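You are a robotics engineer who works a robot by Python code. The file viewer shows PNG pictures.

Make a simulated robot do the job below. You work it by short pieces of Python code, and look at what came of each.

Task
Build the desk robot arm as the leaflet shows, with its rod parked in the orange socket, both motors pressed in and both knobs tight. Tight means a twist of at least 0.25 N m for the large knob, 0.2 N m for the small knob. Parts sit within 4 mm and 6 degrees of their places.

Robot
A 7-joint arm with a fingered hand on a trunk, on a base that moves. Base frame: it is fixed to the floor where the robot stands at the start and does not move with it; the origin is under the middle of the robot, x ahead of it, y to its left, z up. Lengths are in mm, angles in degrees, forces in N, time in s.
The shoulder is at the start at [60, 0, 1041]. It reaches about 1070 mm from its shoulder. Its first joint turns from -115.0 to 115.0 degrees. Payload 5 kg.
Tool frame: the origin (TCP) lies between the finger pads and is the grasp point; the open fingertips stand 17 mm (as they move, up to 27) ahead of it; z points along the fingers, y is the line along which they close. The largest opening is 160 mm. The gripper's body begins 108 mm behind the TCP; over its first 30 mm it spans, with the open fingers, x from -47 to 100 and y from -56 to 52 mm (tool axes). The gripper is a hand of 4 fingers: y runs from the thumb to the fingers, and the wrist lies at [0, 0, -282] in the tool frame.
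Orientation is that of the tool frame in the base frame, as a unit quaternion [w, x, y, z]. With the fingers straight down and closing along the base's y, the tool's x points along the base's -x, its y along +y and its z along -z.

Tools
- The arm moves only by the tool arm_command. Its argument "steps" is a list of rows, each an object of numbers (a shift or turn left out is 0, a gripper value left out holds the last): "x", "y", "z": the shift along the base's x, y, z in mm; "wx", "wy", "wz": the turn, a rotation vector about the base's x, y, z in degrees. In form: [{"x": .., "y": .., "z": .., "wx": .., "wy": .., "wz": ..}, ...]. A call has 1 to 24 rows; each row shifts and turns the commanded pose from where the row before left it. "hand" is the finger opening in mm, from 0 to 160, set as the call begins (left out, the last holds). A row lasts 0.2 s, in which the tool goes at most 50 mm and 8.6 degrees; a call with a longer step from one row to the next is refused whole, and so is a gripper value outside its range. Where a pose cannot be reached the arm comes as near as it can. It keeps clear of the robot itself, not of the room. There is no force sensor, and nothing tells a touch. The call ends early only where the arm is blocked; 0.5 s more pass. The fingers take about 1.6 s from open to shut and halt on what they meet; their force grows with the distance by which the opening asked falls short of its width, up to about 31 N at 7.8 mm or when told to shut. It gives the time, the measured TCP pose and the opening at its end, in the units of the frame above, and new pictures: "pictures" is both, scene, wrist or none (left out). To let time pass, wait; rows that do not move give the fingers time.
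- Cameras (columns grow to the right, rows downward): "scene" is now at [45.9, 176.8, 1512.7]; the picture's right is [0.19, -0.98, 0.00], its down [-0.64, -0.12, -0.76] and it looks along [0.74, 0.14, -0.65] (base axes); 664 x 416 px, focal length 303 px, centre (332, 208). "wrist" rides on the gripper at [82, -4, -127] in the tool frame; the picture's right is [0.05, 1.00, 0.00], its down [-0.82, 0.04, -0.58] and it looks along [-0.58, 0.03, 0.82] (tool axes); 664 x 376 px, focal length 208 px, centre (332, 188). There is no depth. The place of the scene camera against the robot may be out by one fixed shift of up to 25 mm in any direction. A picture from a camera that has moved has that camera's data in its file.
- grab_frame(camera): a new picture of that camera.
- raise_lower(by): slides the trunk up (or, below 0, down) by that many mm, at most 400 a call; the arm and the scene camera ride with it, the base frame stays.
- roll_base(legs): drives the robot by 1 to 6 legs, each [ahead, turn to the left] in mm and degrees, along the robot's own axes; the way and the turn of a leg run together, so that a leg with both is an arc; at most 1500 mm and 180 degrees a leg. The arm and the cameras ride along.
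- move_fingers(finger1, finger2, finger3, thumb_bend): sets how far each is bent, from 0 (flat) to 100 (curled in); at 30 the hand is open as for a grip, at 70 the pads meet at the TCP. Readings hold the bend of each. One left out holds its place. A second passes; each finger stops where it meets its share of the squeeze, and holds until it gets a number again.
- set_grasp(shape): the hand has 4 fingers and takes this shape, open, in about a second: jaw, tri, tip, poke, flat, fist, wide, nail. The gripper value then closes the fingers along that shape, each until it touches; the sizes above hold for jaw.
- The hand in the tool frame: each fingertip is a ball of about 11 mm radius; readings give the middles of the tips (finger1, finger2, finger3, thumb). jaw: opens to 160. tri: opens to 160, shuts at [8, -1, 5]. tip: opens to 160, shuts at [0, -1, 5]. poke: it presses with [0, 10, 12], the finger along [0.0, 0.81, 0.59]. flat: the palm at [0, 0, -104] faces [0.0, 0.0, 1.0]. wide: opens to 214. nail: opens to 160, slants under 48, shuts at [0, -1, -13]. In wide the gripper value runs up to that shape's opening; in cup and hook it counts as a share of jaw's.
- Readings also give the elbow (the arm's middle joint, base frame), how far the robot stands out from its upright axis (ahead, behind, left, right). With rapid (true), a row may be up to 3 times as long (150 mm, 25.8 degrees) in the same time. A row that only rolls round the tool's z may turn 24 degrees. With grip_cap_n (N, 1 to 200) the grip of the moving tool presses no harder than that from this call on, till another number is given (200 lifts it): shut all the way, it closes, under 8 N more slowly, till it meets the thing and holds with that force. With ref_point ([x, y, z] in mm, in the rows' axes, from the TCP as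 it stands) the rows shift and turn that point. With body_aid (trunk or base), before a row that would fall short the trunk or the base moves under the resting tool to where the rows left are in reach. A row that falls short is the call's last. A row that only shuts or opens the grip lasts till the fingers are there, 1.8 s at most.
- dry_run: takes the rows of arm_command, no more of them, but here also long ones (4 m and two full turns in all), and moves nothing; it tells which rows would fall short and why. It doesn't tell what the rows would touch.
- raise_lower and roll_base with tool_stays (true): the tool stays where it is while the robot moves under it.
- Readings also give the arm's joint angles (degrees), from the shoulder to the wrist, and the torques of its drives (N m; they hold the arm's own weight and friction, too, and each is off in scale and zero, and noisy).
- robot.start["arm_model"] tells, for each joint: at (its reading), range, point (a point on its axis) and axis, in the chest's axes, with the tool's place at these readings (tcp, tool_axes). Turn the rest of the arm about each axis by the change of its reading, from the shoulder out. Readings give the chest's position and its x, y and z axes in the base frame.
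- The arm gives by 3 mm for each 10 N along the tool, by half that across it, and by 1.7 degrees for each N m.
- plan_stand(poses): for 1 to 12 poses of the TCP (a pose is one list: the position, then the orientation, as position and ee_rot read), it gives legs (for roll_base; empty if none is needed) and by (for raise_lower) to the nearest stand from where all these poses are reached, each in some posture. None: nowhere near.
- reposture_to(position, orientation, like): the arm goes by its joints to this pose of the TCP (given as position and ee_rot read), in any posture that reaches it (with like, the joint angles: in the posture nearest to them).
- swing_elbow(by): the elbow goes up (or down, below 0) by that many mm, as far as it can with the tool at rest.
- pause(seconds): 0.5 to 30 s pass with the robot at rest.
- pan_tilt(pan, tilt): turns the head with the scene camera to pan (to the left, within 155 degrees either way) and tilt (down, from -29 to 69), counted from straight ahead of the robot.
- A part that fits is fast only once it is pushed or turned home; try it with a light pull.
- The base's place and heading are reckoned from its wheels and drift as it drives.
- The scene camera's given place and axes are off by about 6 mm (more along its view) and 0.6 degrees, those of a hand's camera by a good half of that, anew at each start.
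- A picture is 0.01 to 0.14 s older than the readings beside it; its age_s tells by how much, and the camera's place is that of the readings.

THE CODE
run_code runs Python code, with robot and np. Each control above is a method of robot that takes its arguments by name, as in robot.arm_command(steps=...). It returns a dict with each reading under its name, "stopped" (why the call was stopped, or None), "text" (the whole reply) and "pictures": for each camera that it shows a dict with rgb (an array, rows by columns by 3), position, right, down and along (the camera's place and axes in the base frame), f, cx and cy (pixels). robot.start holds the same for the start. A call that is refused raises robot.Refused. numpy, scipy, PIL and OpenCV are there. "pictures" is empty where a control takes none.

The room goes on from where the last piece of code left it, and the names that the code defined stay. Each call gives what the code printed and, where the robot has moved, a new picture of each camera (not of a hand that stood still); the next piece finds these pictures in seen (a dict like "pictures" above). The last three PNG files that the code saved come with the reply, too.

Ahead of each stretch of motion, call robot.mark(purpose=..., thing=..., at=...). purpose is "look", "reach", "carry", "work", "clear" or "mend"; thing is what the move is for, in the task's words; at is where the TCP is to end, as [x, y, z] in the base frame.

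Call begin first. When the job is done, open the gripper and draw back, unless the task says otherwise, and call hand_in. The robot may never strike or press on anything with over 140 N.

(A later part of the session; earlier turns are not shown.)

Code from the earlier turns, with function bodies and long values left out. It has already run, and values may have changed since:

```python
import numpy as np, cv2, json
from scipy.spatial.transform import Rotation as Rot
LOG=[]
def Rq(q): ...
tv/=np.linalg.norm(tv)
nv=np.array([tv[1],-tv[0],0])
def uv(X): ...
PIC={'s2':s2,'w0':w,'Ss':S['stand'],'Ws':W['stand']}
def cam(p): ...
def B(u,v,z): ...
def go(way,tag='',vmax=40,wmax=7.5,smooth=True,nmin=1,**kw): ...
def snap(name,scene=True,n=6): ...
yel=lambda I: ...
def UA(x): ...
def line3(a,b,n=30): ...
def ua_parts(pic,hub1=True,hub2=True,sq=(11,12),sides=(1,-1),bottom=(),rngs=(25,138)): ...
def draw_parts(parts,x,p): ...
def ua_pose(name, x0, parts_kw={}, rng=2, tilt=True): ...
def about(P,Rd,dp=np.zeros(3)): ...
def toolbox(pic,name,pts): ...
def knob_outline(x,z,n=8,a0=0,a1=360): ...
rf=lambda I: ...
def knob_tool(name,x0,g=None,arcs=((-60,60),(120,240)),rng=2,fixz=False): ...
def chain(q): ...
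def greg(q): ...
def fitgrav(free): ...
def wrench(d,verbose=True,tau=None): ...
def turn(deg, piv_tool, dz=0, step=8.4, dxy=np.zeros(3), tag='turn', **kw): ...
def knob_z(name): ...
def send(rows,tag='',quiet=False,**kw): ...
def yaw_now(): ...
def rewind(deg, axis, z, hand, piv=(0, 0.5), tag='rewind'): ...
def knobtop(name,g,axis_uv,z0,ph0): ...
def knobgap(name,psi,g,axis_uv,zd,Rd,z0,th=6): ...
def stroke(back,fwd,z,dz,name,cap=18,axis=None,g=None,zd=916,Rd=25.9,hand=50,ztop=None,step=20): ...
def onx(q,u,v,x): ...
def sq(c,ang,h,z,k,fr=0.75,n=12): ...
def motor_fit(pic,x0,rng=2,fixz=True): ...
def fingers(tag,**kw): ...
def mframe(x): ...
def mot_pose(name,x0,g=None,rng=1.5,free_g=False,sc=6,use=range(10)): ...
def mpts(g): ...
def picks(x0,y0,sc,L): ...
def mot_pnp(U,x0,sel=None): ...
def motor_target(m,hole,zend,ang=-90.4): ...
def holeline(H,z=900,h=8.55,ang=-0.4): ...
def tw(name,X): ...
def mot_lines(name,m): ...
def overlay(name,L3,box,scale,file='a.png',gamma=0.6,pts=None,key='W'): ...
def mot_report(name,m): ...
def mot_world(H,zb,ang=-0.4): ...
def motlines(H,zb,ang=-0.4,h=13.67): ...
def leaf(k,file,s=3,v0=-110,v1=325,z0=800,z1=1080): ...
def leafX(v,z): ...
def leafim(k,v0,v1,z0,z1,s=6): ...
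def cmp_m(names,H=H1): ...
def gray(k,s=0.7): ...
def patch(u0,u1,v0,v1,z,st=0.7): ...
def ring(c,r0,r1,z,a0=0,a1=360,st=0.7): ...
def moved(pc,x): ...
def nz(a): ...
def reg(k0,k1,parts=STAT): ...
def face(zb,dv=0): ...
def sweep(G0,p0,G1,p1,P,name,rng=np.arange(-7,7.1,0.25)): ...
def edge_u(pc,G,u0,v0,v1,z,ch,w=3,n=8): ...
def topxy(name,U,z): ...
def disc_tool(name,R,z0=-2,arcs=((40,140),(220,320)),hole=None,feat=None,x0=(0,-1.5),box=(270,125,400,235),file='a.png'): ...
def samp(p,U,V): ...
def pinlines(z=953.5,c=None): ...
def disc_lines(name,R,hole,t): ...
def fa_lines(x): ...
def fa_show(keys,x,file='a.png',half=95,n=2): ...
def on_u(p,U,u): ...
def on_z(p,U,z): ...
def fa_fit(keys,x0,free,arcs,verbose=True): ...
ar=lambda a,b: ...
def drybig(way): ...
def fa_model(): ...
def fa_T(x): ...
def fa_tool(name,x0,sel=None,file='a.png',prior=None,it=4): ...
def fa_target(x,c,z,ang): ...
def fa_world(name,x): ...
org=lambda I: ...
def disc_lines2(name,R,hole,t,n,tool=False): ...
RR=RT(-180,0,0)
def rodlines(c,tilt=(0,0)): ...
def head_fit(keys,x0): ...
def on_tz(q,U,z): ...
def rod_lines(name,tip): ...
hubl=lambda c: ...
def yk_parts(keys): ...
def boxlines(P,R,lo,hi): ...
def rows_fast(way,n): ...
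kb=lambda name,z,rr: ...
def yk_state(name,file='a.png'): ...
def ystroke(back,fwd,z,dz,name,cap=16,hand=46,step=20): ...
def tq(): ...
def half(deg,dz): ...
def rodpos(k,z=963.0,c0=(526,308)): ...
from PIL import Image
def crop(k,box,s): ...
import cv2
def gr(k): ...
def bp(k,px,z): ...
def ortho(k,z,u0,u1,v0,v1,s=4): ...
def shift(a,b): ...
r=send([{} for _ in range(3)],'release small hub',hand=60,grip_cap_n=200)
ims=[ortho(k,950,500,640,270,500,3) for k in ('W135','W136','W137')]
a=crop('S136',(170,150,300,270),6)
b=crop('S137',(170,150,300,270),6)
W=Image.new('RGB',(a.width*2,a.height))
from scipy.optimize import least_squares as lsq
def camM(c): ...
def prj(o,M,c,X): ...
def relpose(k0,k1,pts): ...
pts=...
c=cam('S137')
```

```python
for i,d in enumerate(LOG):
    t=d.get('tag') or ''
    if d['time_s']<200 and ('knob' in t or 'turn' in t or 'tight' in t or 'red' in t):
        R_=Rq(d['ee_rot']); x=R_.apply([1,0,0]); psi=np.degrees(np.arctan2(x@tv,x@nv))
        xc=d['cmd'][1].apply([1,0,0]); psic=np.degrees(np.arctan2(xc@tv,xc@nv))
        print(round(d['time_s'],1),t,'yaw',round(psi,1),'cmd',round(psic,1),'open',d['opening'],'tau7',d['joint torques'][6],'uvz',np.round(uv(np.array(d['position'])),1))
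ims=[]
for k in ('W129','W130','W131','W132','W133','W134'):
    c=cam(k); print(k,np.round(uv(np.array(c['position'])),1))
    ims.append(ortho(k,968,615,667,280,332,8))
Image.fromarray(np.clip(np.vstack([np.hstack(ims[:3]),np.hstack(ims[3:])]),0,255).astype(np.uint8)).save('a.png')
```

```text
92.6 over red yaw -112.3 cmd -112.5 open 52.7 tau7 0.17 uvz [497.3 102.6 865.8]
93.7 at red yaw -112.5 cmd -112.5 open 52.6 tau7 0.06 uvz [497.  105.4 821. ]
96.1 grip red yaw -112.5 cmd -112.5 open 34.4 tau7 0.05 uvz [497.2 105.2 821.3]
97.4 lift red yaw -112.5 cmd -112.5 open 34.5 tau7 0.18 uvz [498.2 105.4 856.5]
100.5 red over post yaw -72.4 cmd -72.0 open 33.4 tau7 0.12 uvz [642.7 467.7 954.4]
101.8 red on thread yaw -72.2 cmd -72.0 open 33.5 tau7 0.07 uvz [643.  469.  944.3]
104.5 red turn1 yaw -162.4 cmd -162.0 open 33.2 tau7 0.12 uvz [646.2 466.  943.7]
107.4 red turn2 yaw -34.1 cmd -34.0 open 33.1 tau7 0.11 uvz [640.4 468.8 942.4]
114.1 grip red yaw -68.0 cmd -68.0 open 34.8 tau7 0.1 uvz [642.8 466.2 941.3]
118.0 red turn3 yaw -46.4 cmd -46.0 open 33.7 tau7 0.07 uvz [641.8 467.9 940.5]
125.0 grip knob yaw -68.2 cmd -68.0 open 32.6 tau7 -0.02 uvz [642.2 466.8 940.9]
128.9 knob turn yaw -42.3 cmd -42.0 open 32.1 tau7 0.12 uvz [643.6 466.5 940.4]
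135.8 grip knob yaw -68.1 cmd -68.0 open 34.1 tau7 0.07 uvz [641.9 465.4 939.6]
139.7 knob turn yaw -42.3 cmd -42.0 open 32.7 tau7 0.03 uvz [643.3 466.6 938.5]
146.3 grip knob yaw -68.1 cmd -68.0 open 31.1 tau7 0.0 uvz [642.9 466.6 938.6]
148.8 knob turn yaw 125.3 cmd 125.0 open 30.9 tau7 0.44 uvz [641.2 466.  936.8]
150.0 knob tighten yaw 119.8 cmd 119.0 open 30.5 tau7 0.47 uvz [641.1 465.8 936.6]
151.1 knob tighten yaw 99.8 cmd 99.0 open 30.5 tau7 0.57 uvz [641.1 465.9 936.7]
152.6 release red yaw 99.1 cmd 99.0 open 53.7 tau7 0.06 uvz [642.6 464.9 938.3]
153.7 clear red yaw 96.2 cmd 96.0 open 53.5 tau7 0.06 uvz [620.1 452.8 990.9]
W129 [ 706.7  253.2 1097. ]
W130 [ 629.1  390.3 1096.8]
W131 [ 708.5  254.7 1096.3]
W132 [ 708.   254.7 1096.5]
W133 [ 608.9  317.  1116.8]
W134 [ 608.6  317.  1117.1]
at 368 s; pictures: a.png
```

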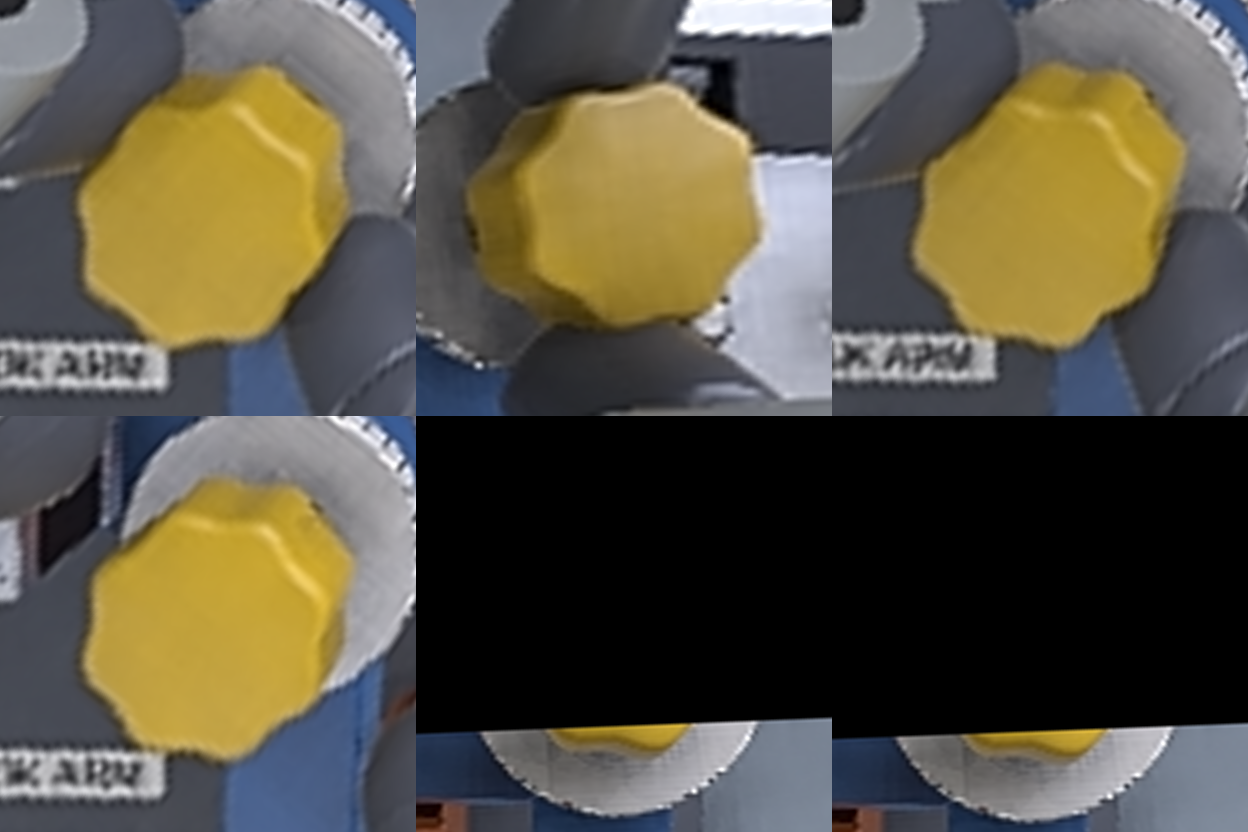

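```python
robot.mark(purpose="mend",thing="forearm",at=list(B(527.0,322.5,943.5)))
r=go([(B(527.0,322.5,943.5),RR)],'nudge hub',vmax=3.5)
wrench(r)
snap('138')
def headrep(k):
    o,M=relpose('W135',k,pts)
    c=cam(k); C,_=rodpos(k,z=965,c0=(526,306))
    px=prj(np.array(c['position']),camM(c),c,B(*C)[None])[0]
    d=M.T@np.array([(px[0]-c['cx'])/c['f'],(px[1]-c['cy'])/c['f'],1]); print(k,'head in W135 frame',uv(o+d*(965-o[2])/d[2]),'raw',C)
headrep('W138')
Image.fromarray(np.clip(np.hstack([ortho(k,835.5,500,555,280,335,9) for k in ('S137','S138','W138')]),0,255).astype(np.uint8)).save('a.png')
Image.fromarray(np.clip(np.hstack([ortho(k,965,500,555,280,335,9) for k in ('S137','S138','W138')]),0,255).astype(np.uint8)).save('b.png')
```

```text
t 370.2 uvz [525.  322.4 942.1] err [-2.  -0.1 -1.4] rot err [ 0.09  0.14 -0.66] open 60.1 stopped None
  q [-9.3, 23.9, 49.1, 104.8, -40.3, 71.2, 136.8] tau [0.11, -18.37, 3.79, -9.87, -0.06, -0.12, 0.04] chest z 1040.3
  tips [[29.8, 125.1, -14.7], [0.3, 41.0, 6.8], [-30.2, 119.8, -10.1], [0.0, -42.5, 3.9]] [1.0, 55.0, 5.0, 55.0]
nudge hub F(u,v,z) [-0.3 -0.1 -0.5] M [-0.08 -0.07 -0.03] dtau [ 0.16 -0.24  0.   -0.27  0.02 -0.1  -0.04]
W135 W138 11 corr [-0.9 -0.1  0.8] [-0.   -0.12 -0.09] rms px 0.9
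W138 head in W135 frame [525.2 305.6 965. ] raw [526.5 305.8 965. ]
at 370 s; pictures: scene, wrist, a.png, b.png
```

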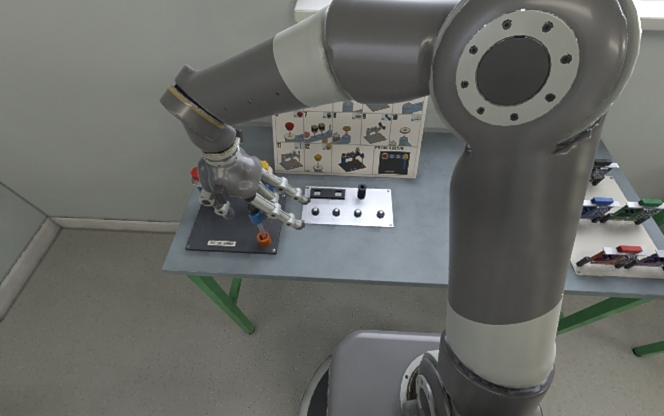

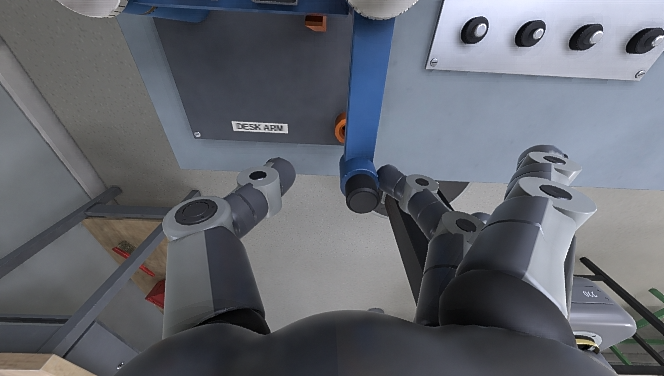

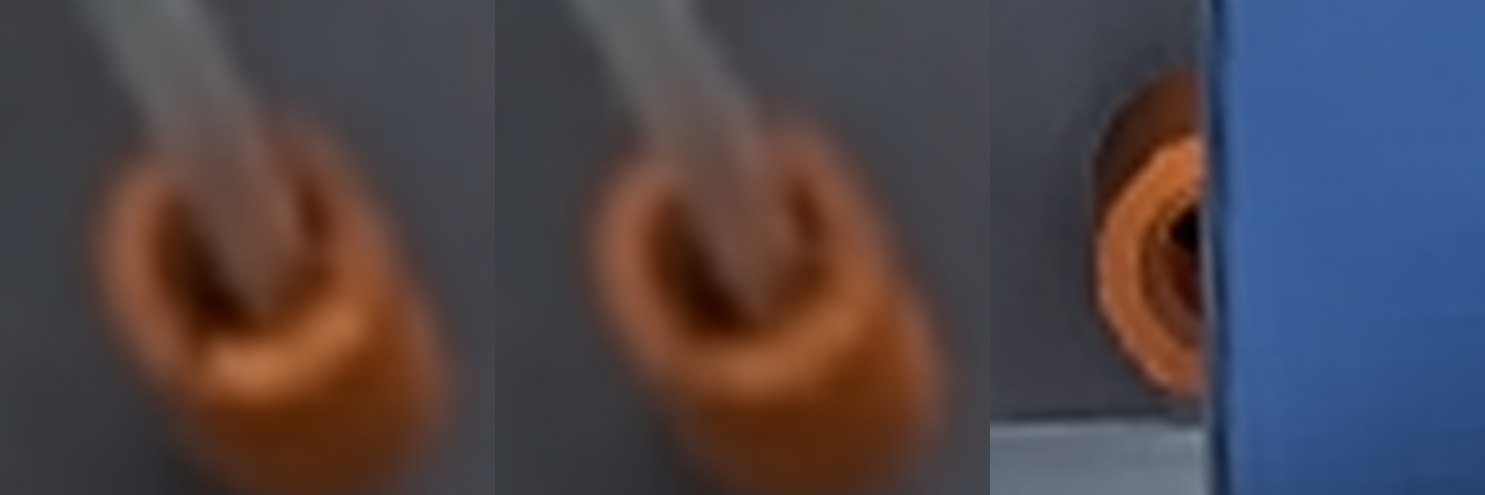

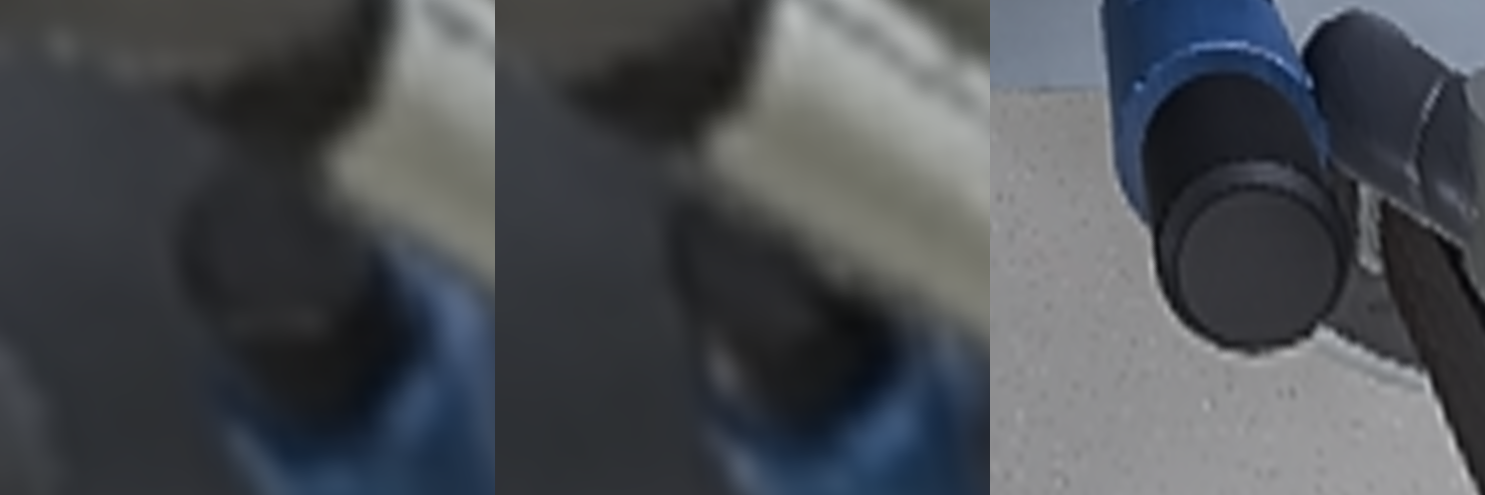

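```python
robot.mark(purpose="mend",thing="forearm",at=list(B(527.0,324.8,943.5)))
r=go([(B(527.0,324.8,943.5),RR)],'nudge hub',vmax=1.5)
wrench(r)
snap('139')
headrep('W139')
Image.fromarray(np.clip(np.hstack([ortho(k,835.5,500,555,280,335,9) for k in ('S138','S139','W139')]),0,255).astype(np.uint8)).save('a.png')
Image.fromarray(np.clip(np.hstack([ortho(k,965,500,555,280,335,9) for k in ('S138','S139','W139')]),0,255).astype(np.uint8)).save('b.png')
```

```text
t 371.0 uvz [524.4 324.2 942.9] err [-2.6 -0.6 -0.6] rot err [ 0.09  0.14 -0.66] open 60.5 stopped None
  q [-9.6, 24.1, 49.0, 104.5, -40.4, 71.4, 137.0] tau [-0.69, -17.78, 3.88, -9.89, -0.19, -0.22, 0.08] chest z 1040.3
  tips [[29.8, 125.1, -14.7], [0.3, 41.0, 6.8], [-30.2, 119.8, -10.1], [0.0, -42.5, 3.9]] [1.0, 54.0, 5.0, 55.0]
nudge hub F(u,v,z) [-0.5 -1.4  0.9] M [ 0.18  0.06 -0.  ] dtau [-0.64  0.45  0.06 -0.29 -0.12 -0.21  0.  ]
W135 W139 11 corr [-1.4  0.2 -1.1] [ 0.09 -0.12  0.01] rms px 1.06
W139 head in W135 frame [524.4 306.2 965. ] raw [524.5 305.7 965. ]
at 371 s; pictures: scene, wrist, a.png, b.png
```

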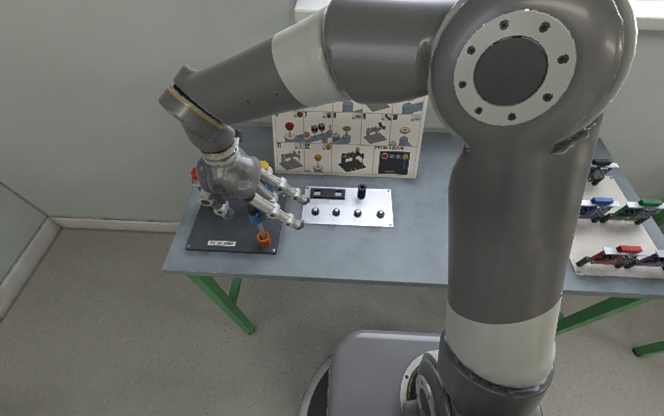

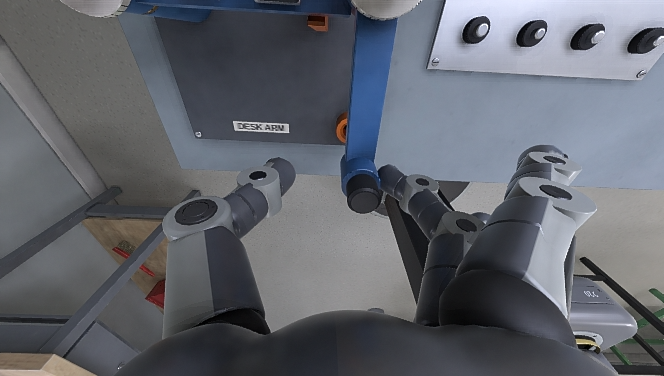

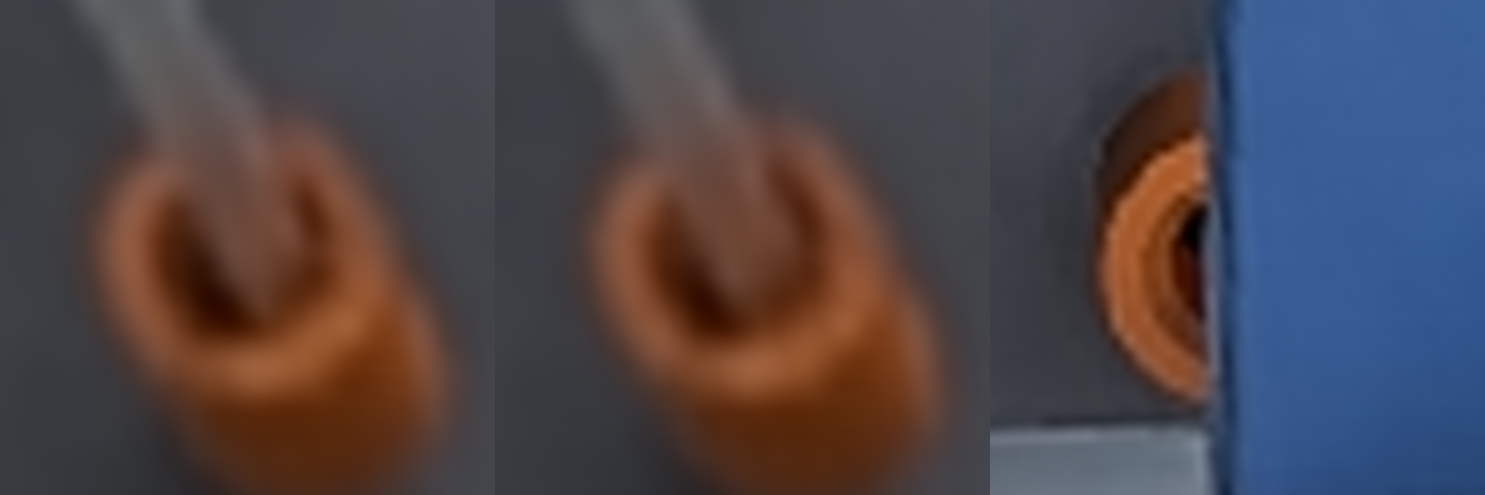

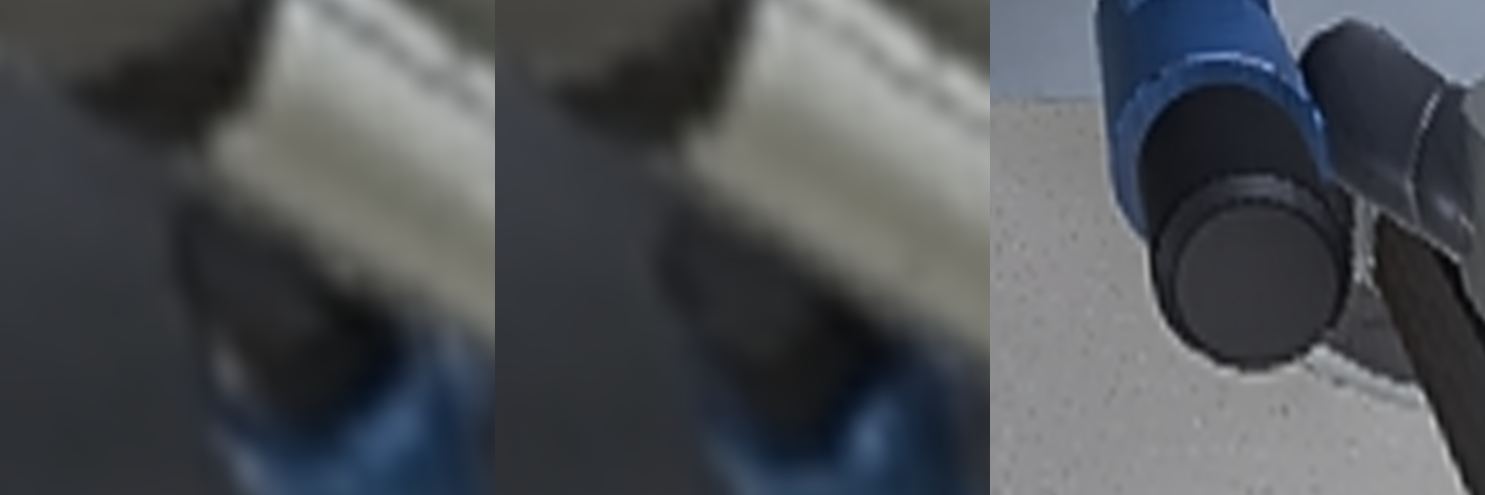

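```python
way=[(B(527.0,318.5,950),RR),(B(530,315,1000),RR),(B(565,320,1110),RR)]
print(drybig(way))
robot.mark(purpose="clear",thing="desk robot arm",at=list(B(565,320,1110)))
r=go(way,'draw back',vmax=30,hand=100)
wrench(r)
snap('140')
Image.fromarray(np.clip(cam('W140')['rgb'],0,255).astype(np.uint8)).resize((1328,752),Image.LANCZOS).save('a.png')
crop('S140',(160,130,420,290),5).save('b.png')
```

```text
every row is in reach
fingertips at the last pose, as now bent (base frame): [[459.0, 422.0, 1124.0], [398.0, 487.0, 1102.0], [402.0, 403.0, 1119.0], [364.0, 564.0, 1105.0]]
None
t 372.8 uvz [ 560.7  319.2 1110.2] err [-4.3 -0.8  0.2] rot err [ 0.09  0.14 -0.66] open 98.4 stopped None
  q [-8.7, 19.6, 48.9, 83.2, -45.8, 100.8, 116.7] tau [-0.67, -18.5, 3.17, -10.44, -0.07, -0.21, 0.12] chest z 1040.4
  tips [[29.8, 125.1, -14.7], [0.1, 60.3, 7.2], [-30.2, 119.8, -10.1], [0.2, -62.0, 4.2]] [1.0, 45.0, 5.0, 46.0]
draw back F(u,v,z) [ 0.4 -0.8  0.7] M [0.06 0.25 0.04] dtau [-0.62 -0.33  0.2   0.34 -0.02 -0.16  0.04]
at 373 s; pictures: scene, wrist, a.png, b.png
```

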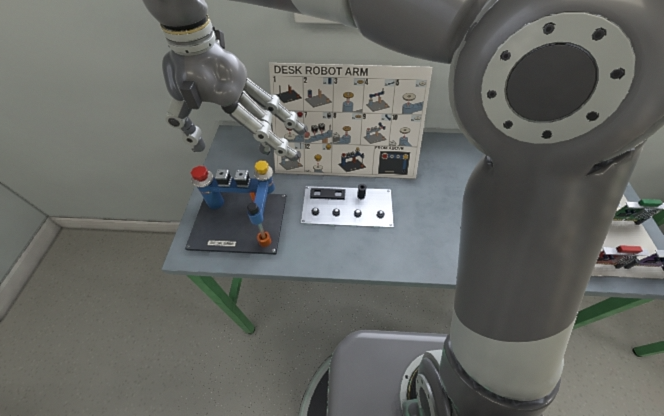

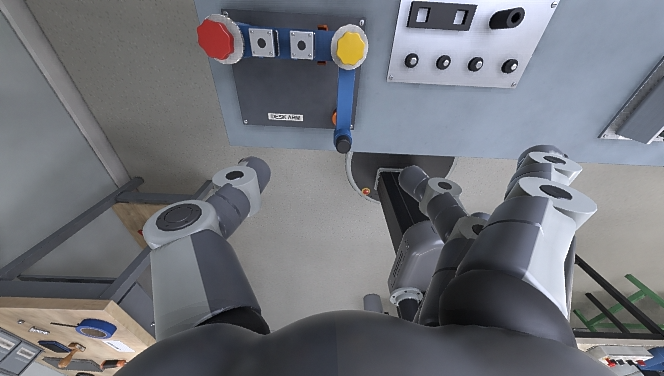

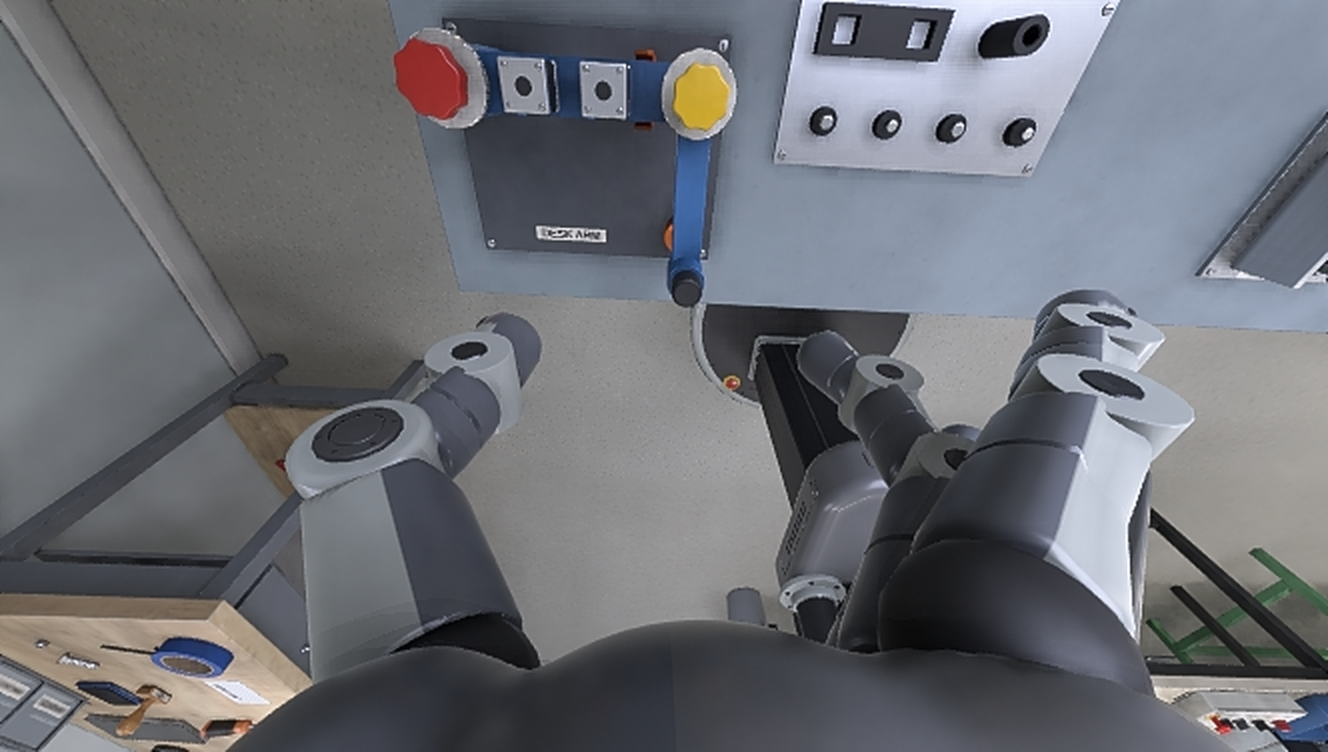

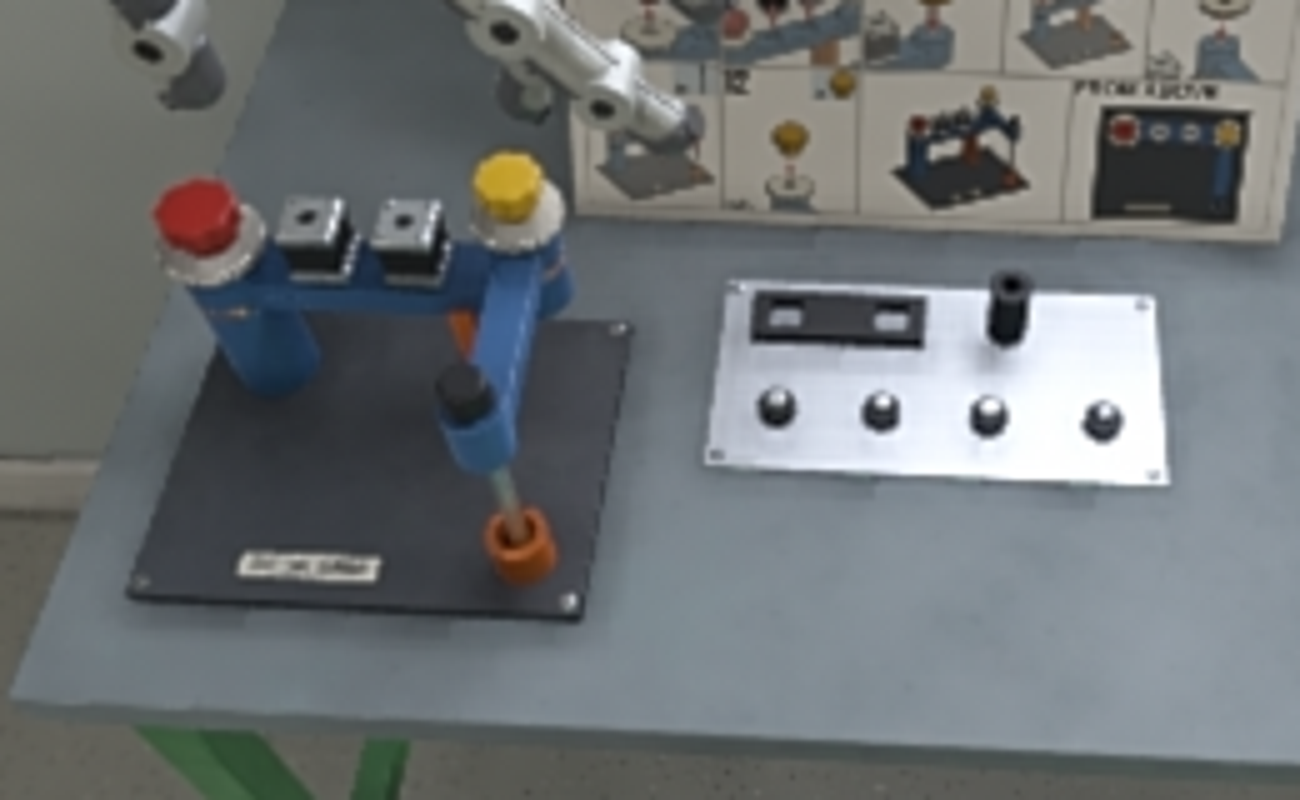

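```python
print('head',rodpos('W140',z=965,c0=(526,307)))
a=ortho('W132',969.5,615,667,280,332,8); b=ortho('W140',969.5,615,667,280,332,8)
def lobes(im,arc=(0,360)):
    f=(im[...,0]+im[...,1])/2-im[...,2]
    m=(f>60).astype(np.uint8)
    cs,_=cv2.findContours(m,cv2.RETR_EXTERNAL,cv2.CHAIN_APPROX_NONE); c=max(cs,key=len)[:,0,:].astype(float)
    P=np.c_[667-c[:,1]/8,332-c[:,0]/8]; c0=P.mean(0)
    an=np.degrees(np.arctan2(P[:,1]-c0[1],P[:,0]-c0[0]))%360
    sel=((an-arc[0])%360)<=(arc[1]-arc[0]); P=P[sel]
    def f_(x):
        d=P-x[:2]; t=np.arctan2(d[:,1],d[:,0]); return np.hypot(*d.T)-(x[2]+x[3]*np.cos(8*t)+x[4]*np.sin(8*t))
    s_=lsq(f_,[*c0,14,0,0]); x=s_.x
    return np.round(x[:3],1), round(np.hypot(x[3],x[4]),2), round(np.degrees(np.arctan2(x[4],x[3]))/8,1), round(np.sqrt(np.mean(s_.fun**2)),2)
print('after tightening',lobes(a,(60,225))); print('now',lobes(b),lobes(b,(60,225)))
Image.fromarray(np.clip(np.hstack([a,b]),0,255).astype(np.uint8)).save('a.png')
top=np.vstack([ortho('W140',935,600,690,270,510,5)]); 
Image.fromarray(np.clip(top,0,255).astype(np.uint8)).save('b.png')
Image.fromarray(np.clip(np.hstack([ortho('S140',835.5,500,555,280,335,7),ortho('S140',965,500,555,280,335,7),ortho('W140',835.5,500,555,280,335,7),ortho('W140',965,500,555,280,335,7)]),0,255).astype(np.uint8)).save('c.png')
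```

```text
head (array([524.8, 305.8, 965. ]), 0.19)
after tightening (array([640.3, 305.8,  14.5]), np.float64(0.64), np.float64(14.9), np.float64(0.12))
now (array([639.9, 306.6,  14.7]), np.float64(0.63), np.float64(19.5), np.float64(0.1)) (array([639.9, 306.6,  14.7]), np.float64(0.61), np.float64(20.0), np.float64(0.09))
at 373 s; pictures: a.png, b.png, c.png
```

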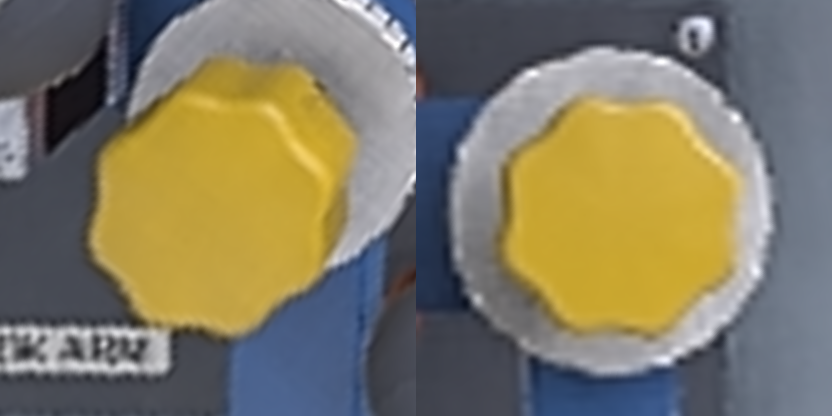

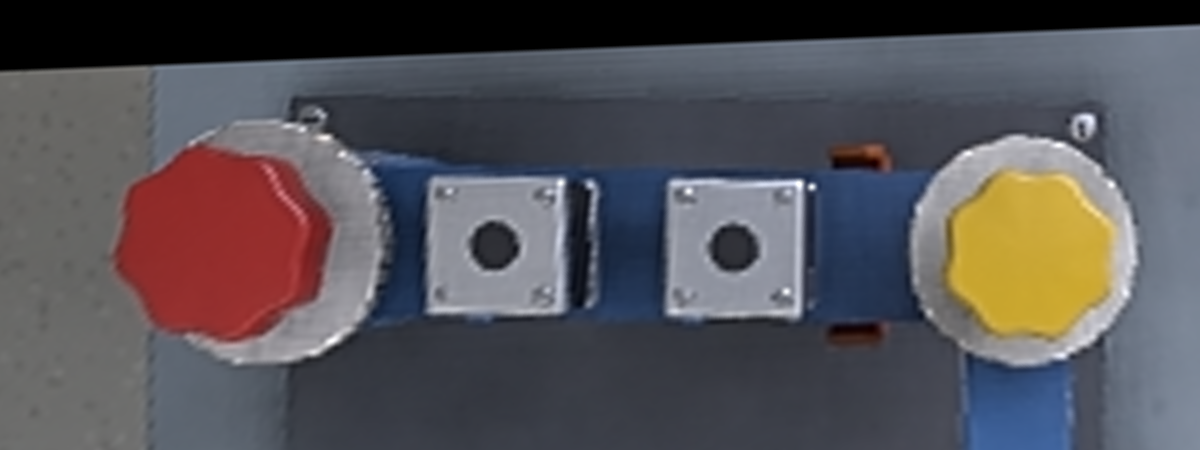

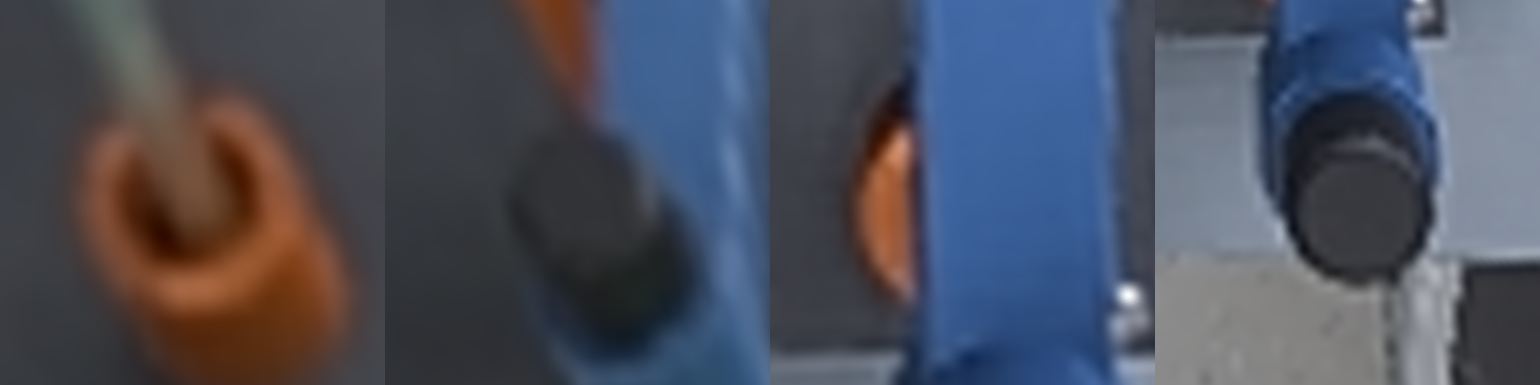

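```python
def lobes2(k,z,C,Rk,feat,thr,arcs):
    im=ortho(k,z,C[0]-30,C[0]+30,C[1]-30,C[1]+30,8)
    f=feat(im); m=(f>thr).astype(np.uint8)
    cs,_=cv2.findContours(m,cv2.RETR_EXTERNAL,cv2.CHAIN_APPROX_NONE); c=max(cs,key=len)[:,0,:].astype(float)
    P=np.c_[C[0]+30-c[:,1]/8,C[1]+30-c[:,0]/8]
    o=uv(np.array(cam(k)['position'])); far=np.degrees(np.arctan2(C[1]-o[1],C[0]-o[0]))
    an=np.degrees(np.arctan2(P[:,1]-C[1],P[:,0]-C[0])); P=P[np.abs((an-far+180)%360-180)<arcs]
    def f_(x):
        d=P-x[:2]; t=np.arctan2(d[:,1],d[:,0]); return np.hypot(*d.T)-(x[2]+x[3]*np.cos(8*t)+x[4]*np.sin(8*t))
    s_=lsq(f_,[*C,Rk,0,0],loss='soft_l1',f_scale=0.3); x=s_.x
    print(k,'cam az',round(far-180,1),np.round(x[:3],1),'amp',round(np.hypot(x[3],x[4]),2),'phase',round(np.degrees(np.arctan2(x[4],x[3]))/8%45,1),'rms',round(np.sqrt(np.mean(s_.fun**2)),2))
    return im
fy=lambda im:(im[...,0]+im[...,1])/2-im[...,2]; fr=lambda im: im[...,0]-(im[...,1]+im[...,2])/2
for k in ('W129','W130','W131','W132'): lobes2(k,969.5,(640.3,306),14.5,fy,55,75)
ks=[k for k in PIC if k[0]=='W' and k[1:].isdigit() and abs(np.hypot(*(uv(np.array(cam(k)['position']))[:2]-[642.7,466]))-83)<8 and 1055<cam(k)['position'][2]<1080]
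print(ks)
ims=[]
for k in ks[-6:]:
    try: ims.append(lobes2(k,939.5,(642.7,466),18,fr,45,75))
    except Exception as e: print(k,e)
Image.fromarray(np.clip(np.vstack([np.hstack(ims[:3]),np.hstack(ims[3:6])]),0,255).astype(np.uint8)).save('a.png')
im=ortho('W140',939.5,612.7,672.7,436,496,8); lobes2('W140',939.5,(642.7,466),18,fr,45,80)
```

```text
W129 cam az -38.5 [639.6 306.5  14.6] amp 0.62 phase 28.5 rms 0.12
W130 cam az -262.4 [641.  305.   14.2] amp 0.6 phase 31.7 rms 0.2
W131 cam az -37.0 [639.7 305.9  14.4] amp 0.64 phase 13.7 rms 0.06
W132 cam az -37.2 [640.  306.   14.4] amp 0.57 phase 14.9 rms 0.08
['W14', 'W15', 'W47', 'W48', 'W49', 'W50', 'W51', 'W52', 'W53', 'W54', 'W55', 'W56']
W51 cam az -41.9 [640.  468.1  18.8] amp 0.84 phase 11.4 rms 0.19
W52 cam az -37.5 [641.  466.3  18.5] amp 0.9 phase 39.0 rms 0.07
W53 cam az -37.7 [641.8 466.4  18.4] amp 0.84 phase 17.8 rms 0.08
W54 cam az -230.2 [642.3 468.8  18.1] amp 1.78 phase 29.3 rms 1.95
W55 cam az -235.5 [642.3 466.9  18. ] amp 1.0 phase 29.3 rms 0.17
W56 cam az -255.9 [641.5 463.4  15.7] amp 0.86 phase 12.6 rms 0.46
W140 cam az -88.7 [641.4 465.6  18.5] amp 0.84 phase 12.1 rms 0.09
at 373 s; pictures: a.png
```

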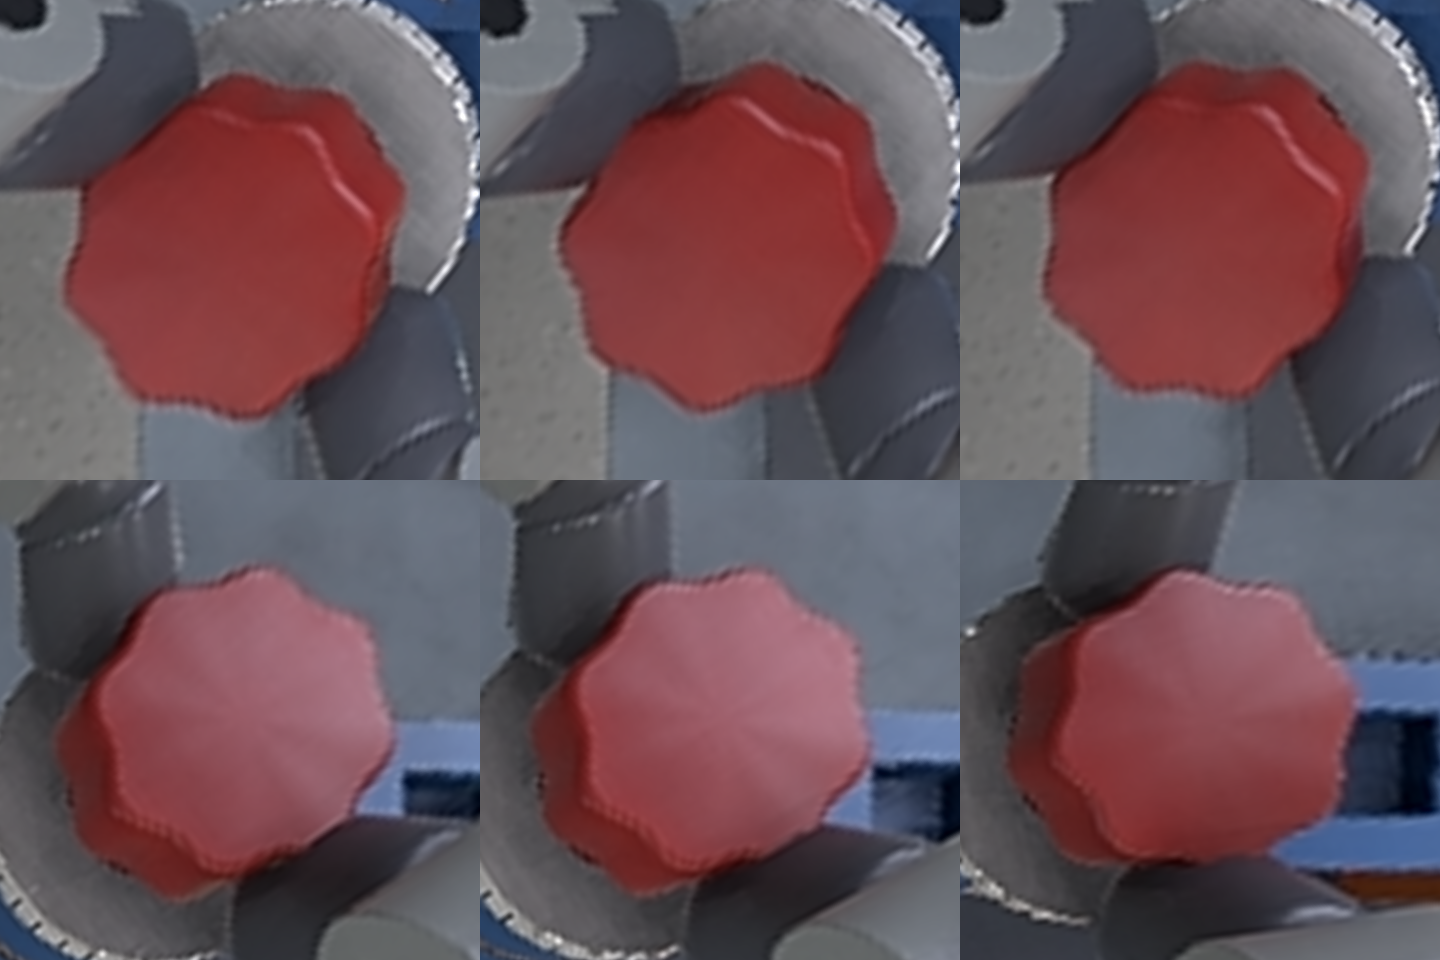

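Request:
hand_in()

```text
Handed in.
```

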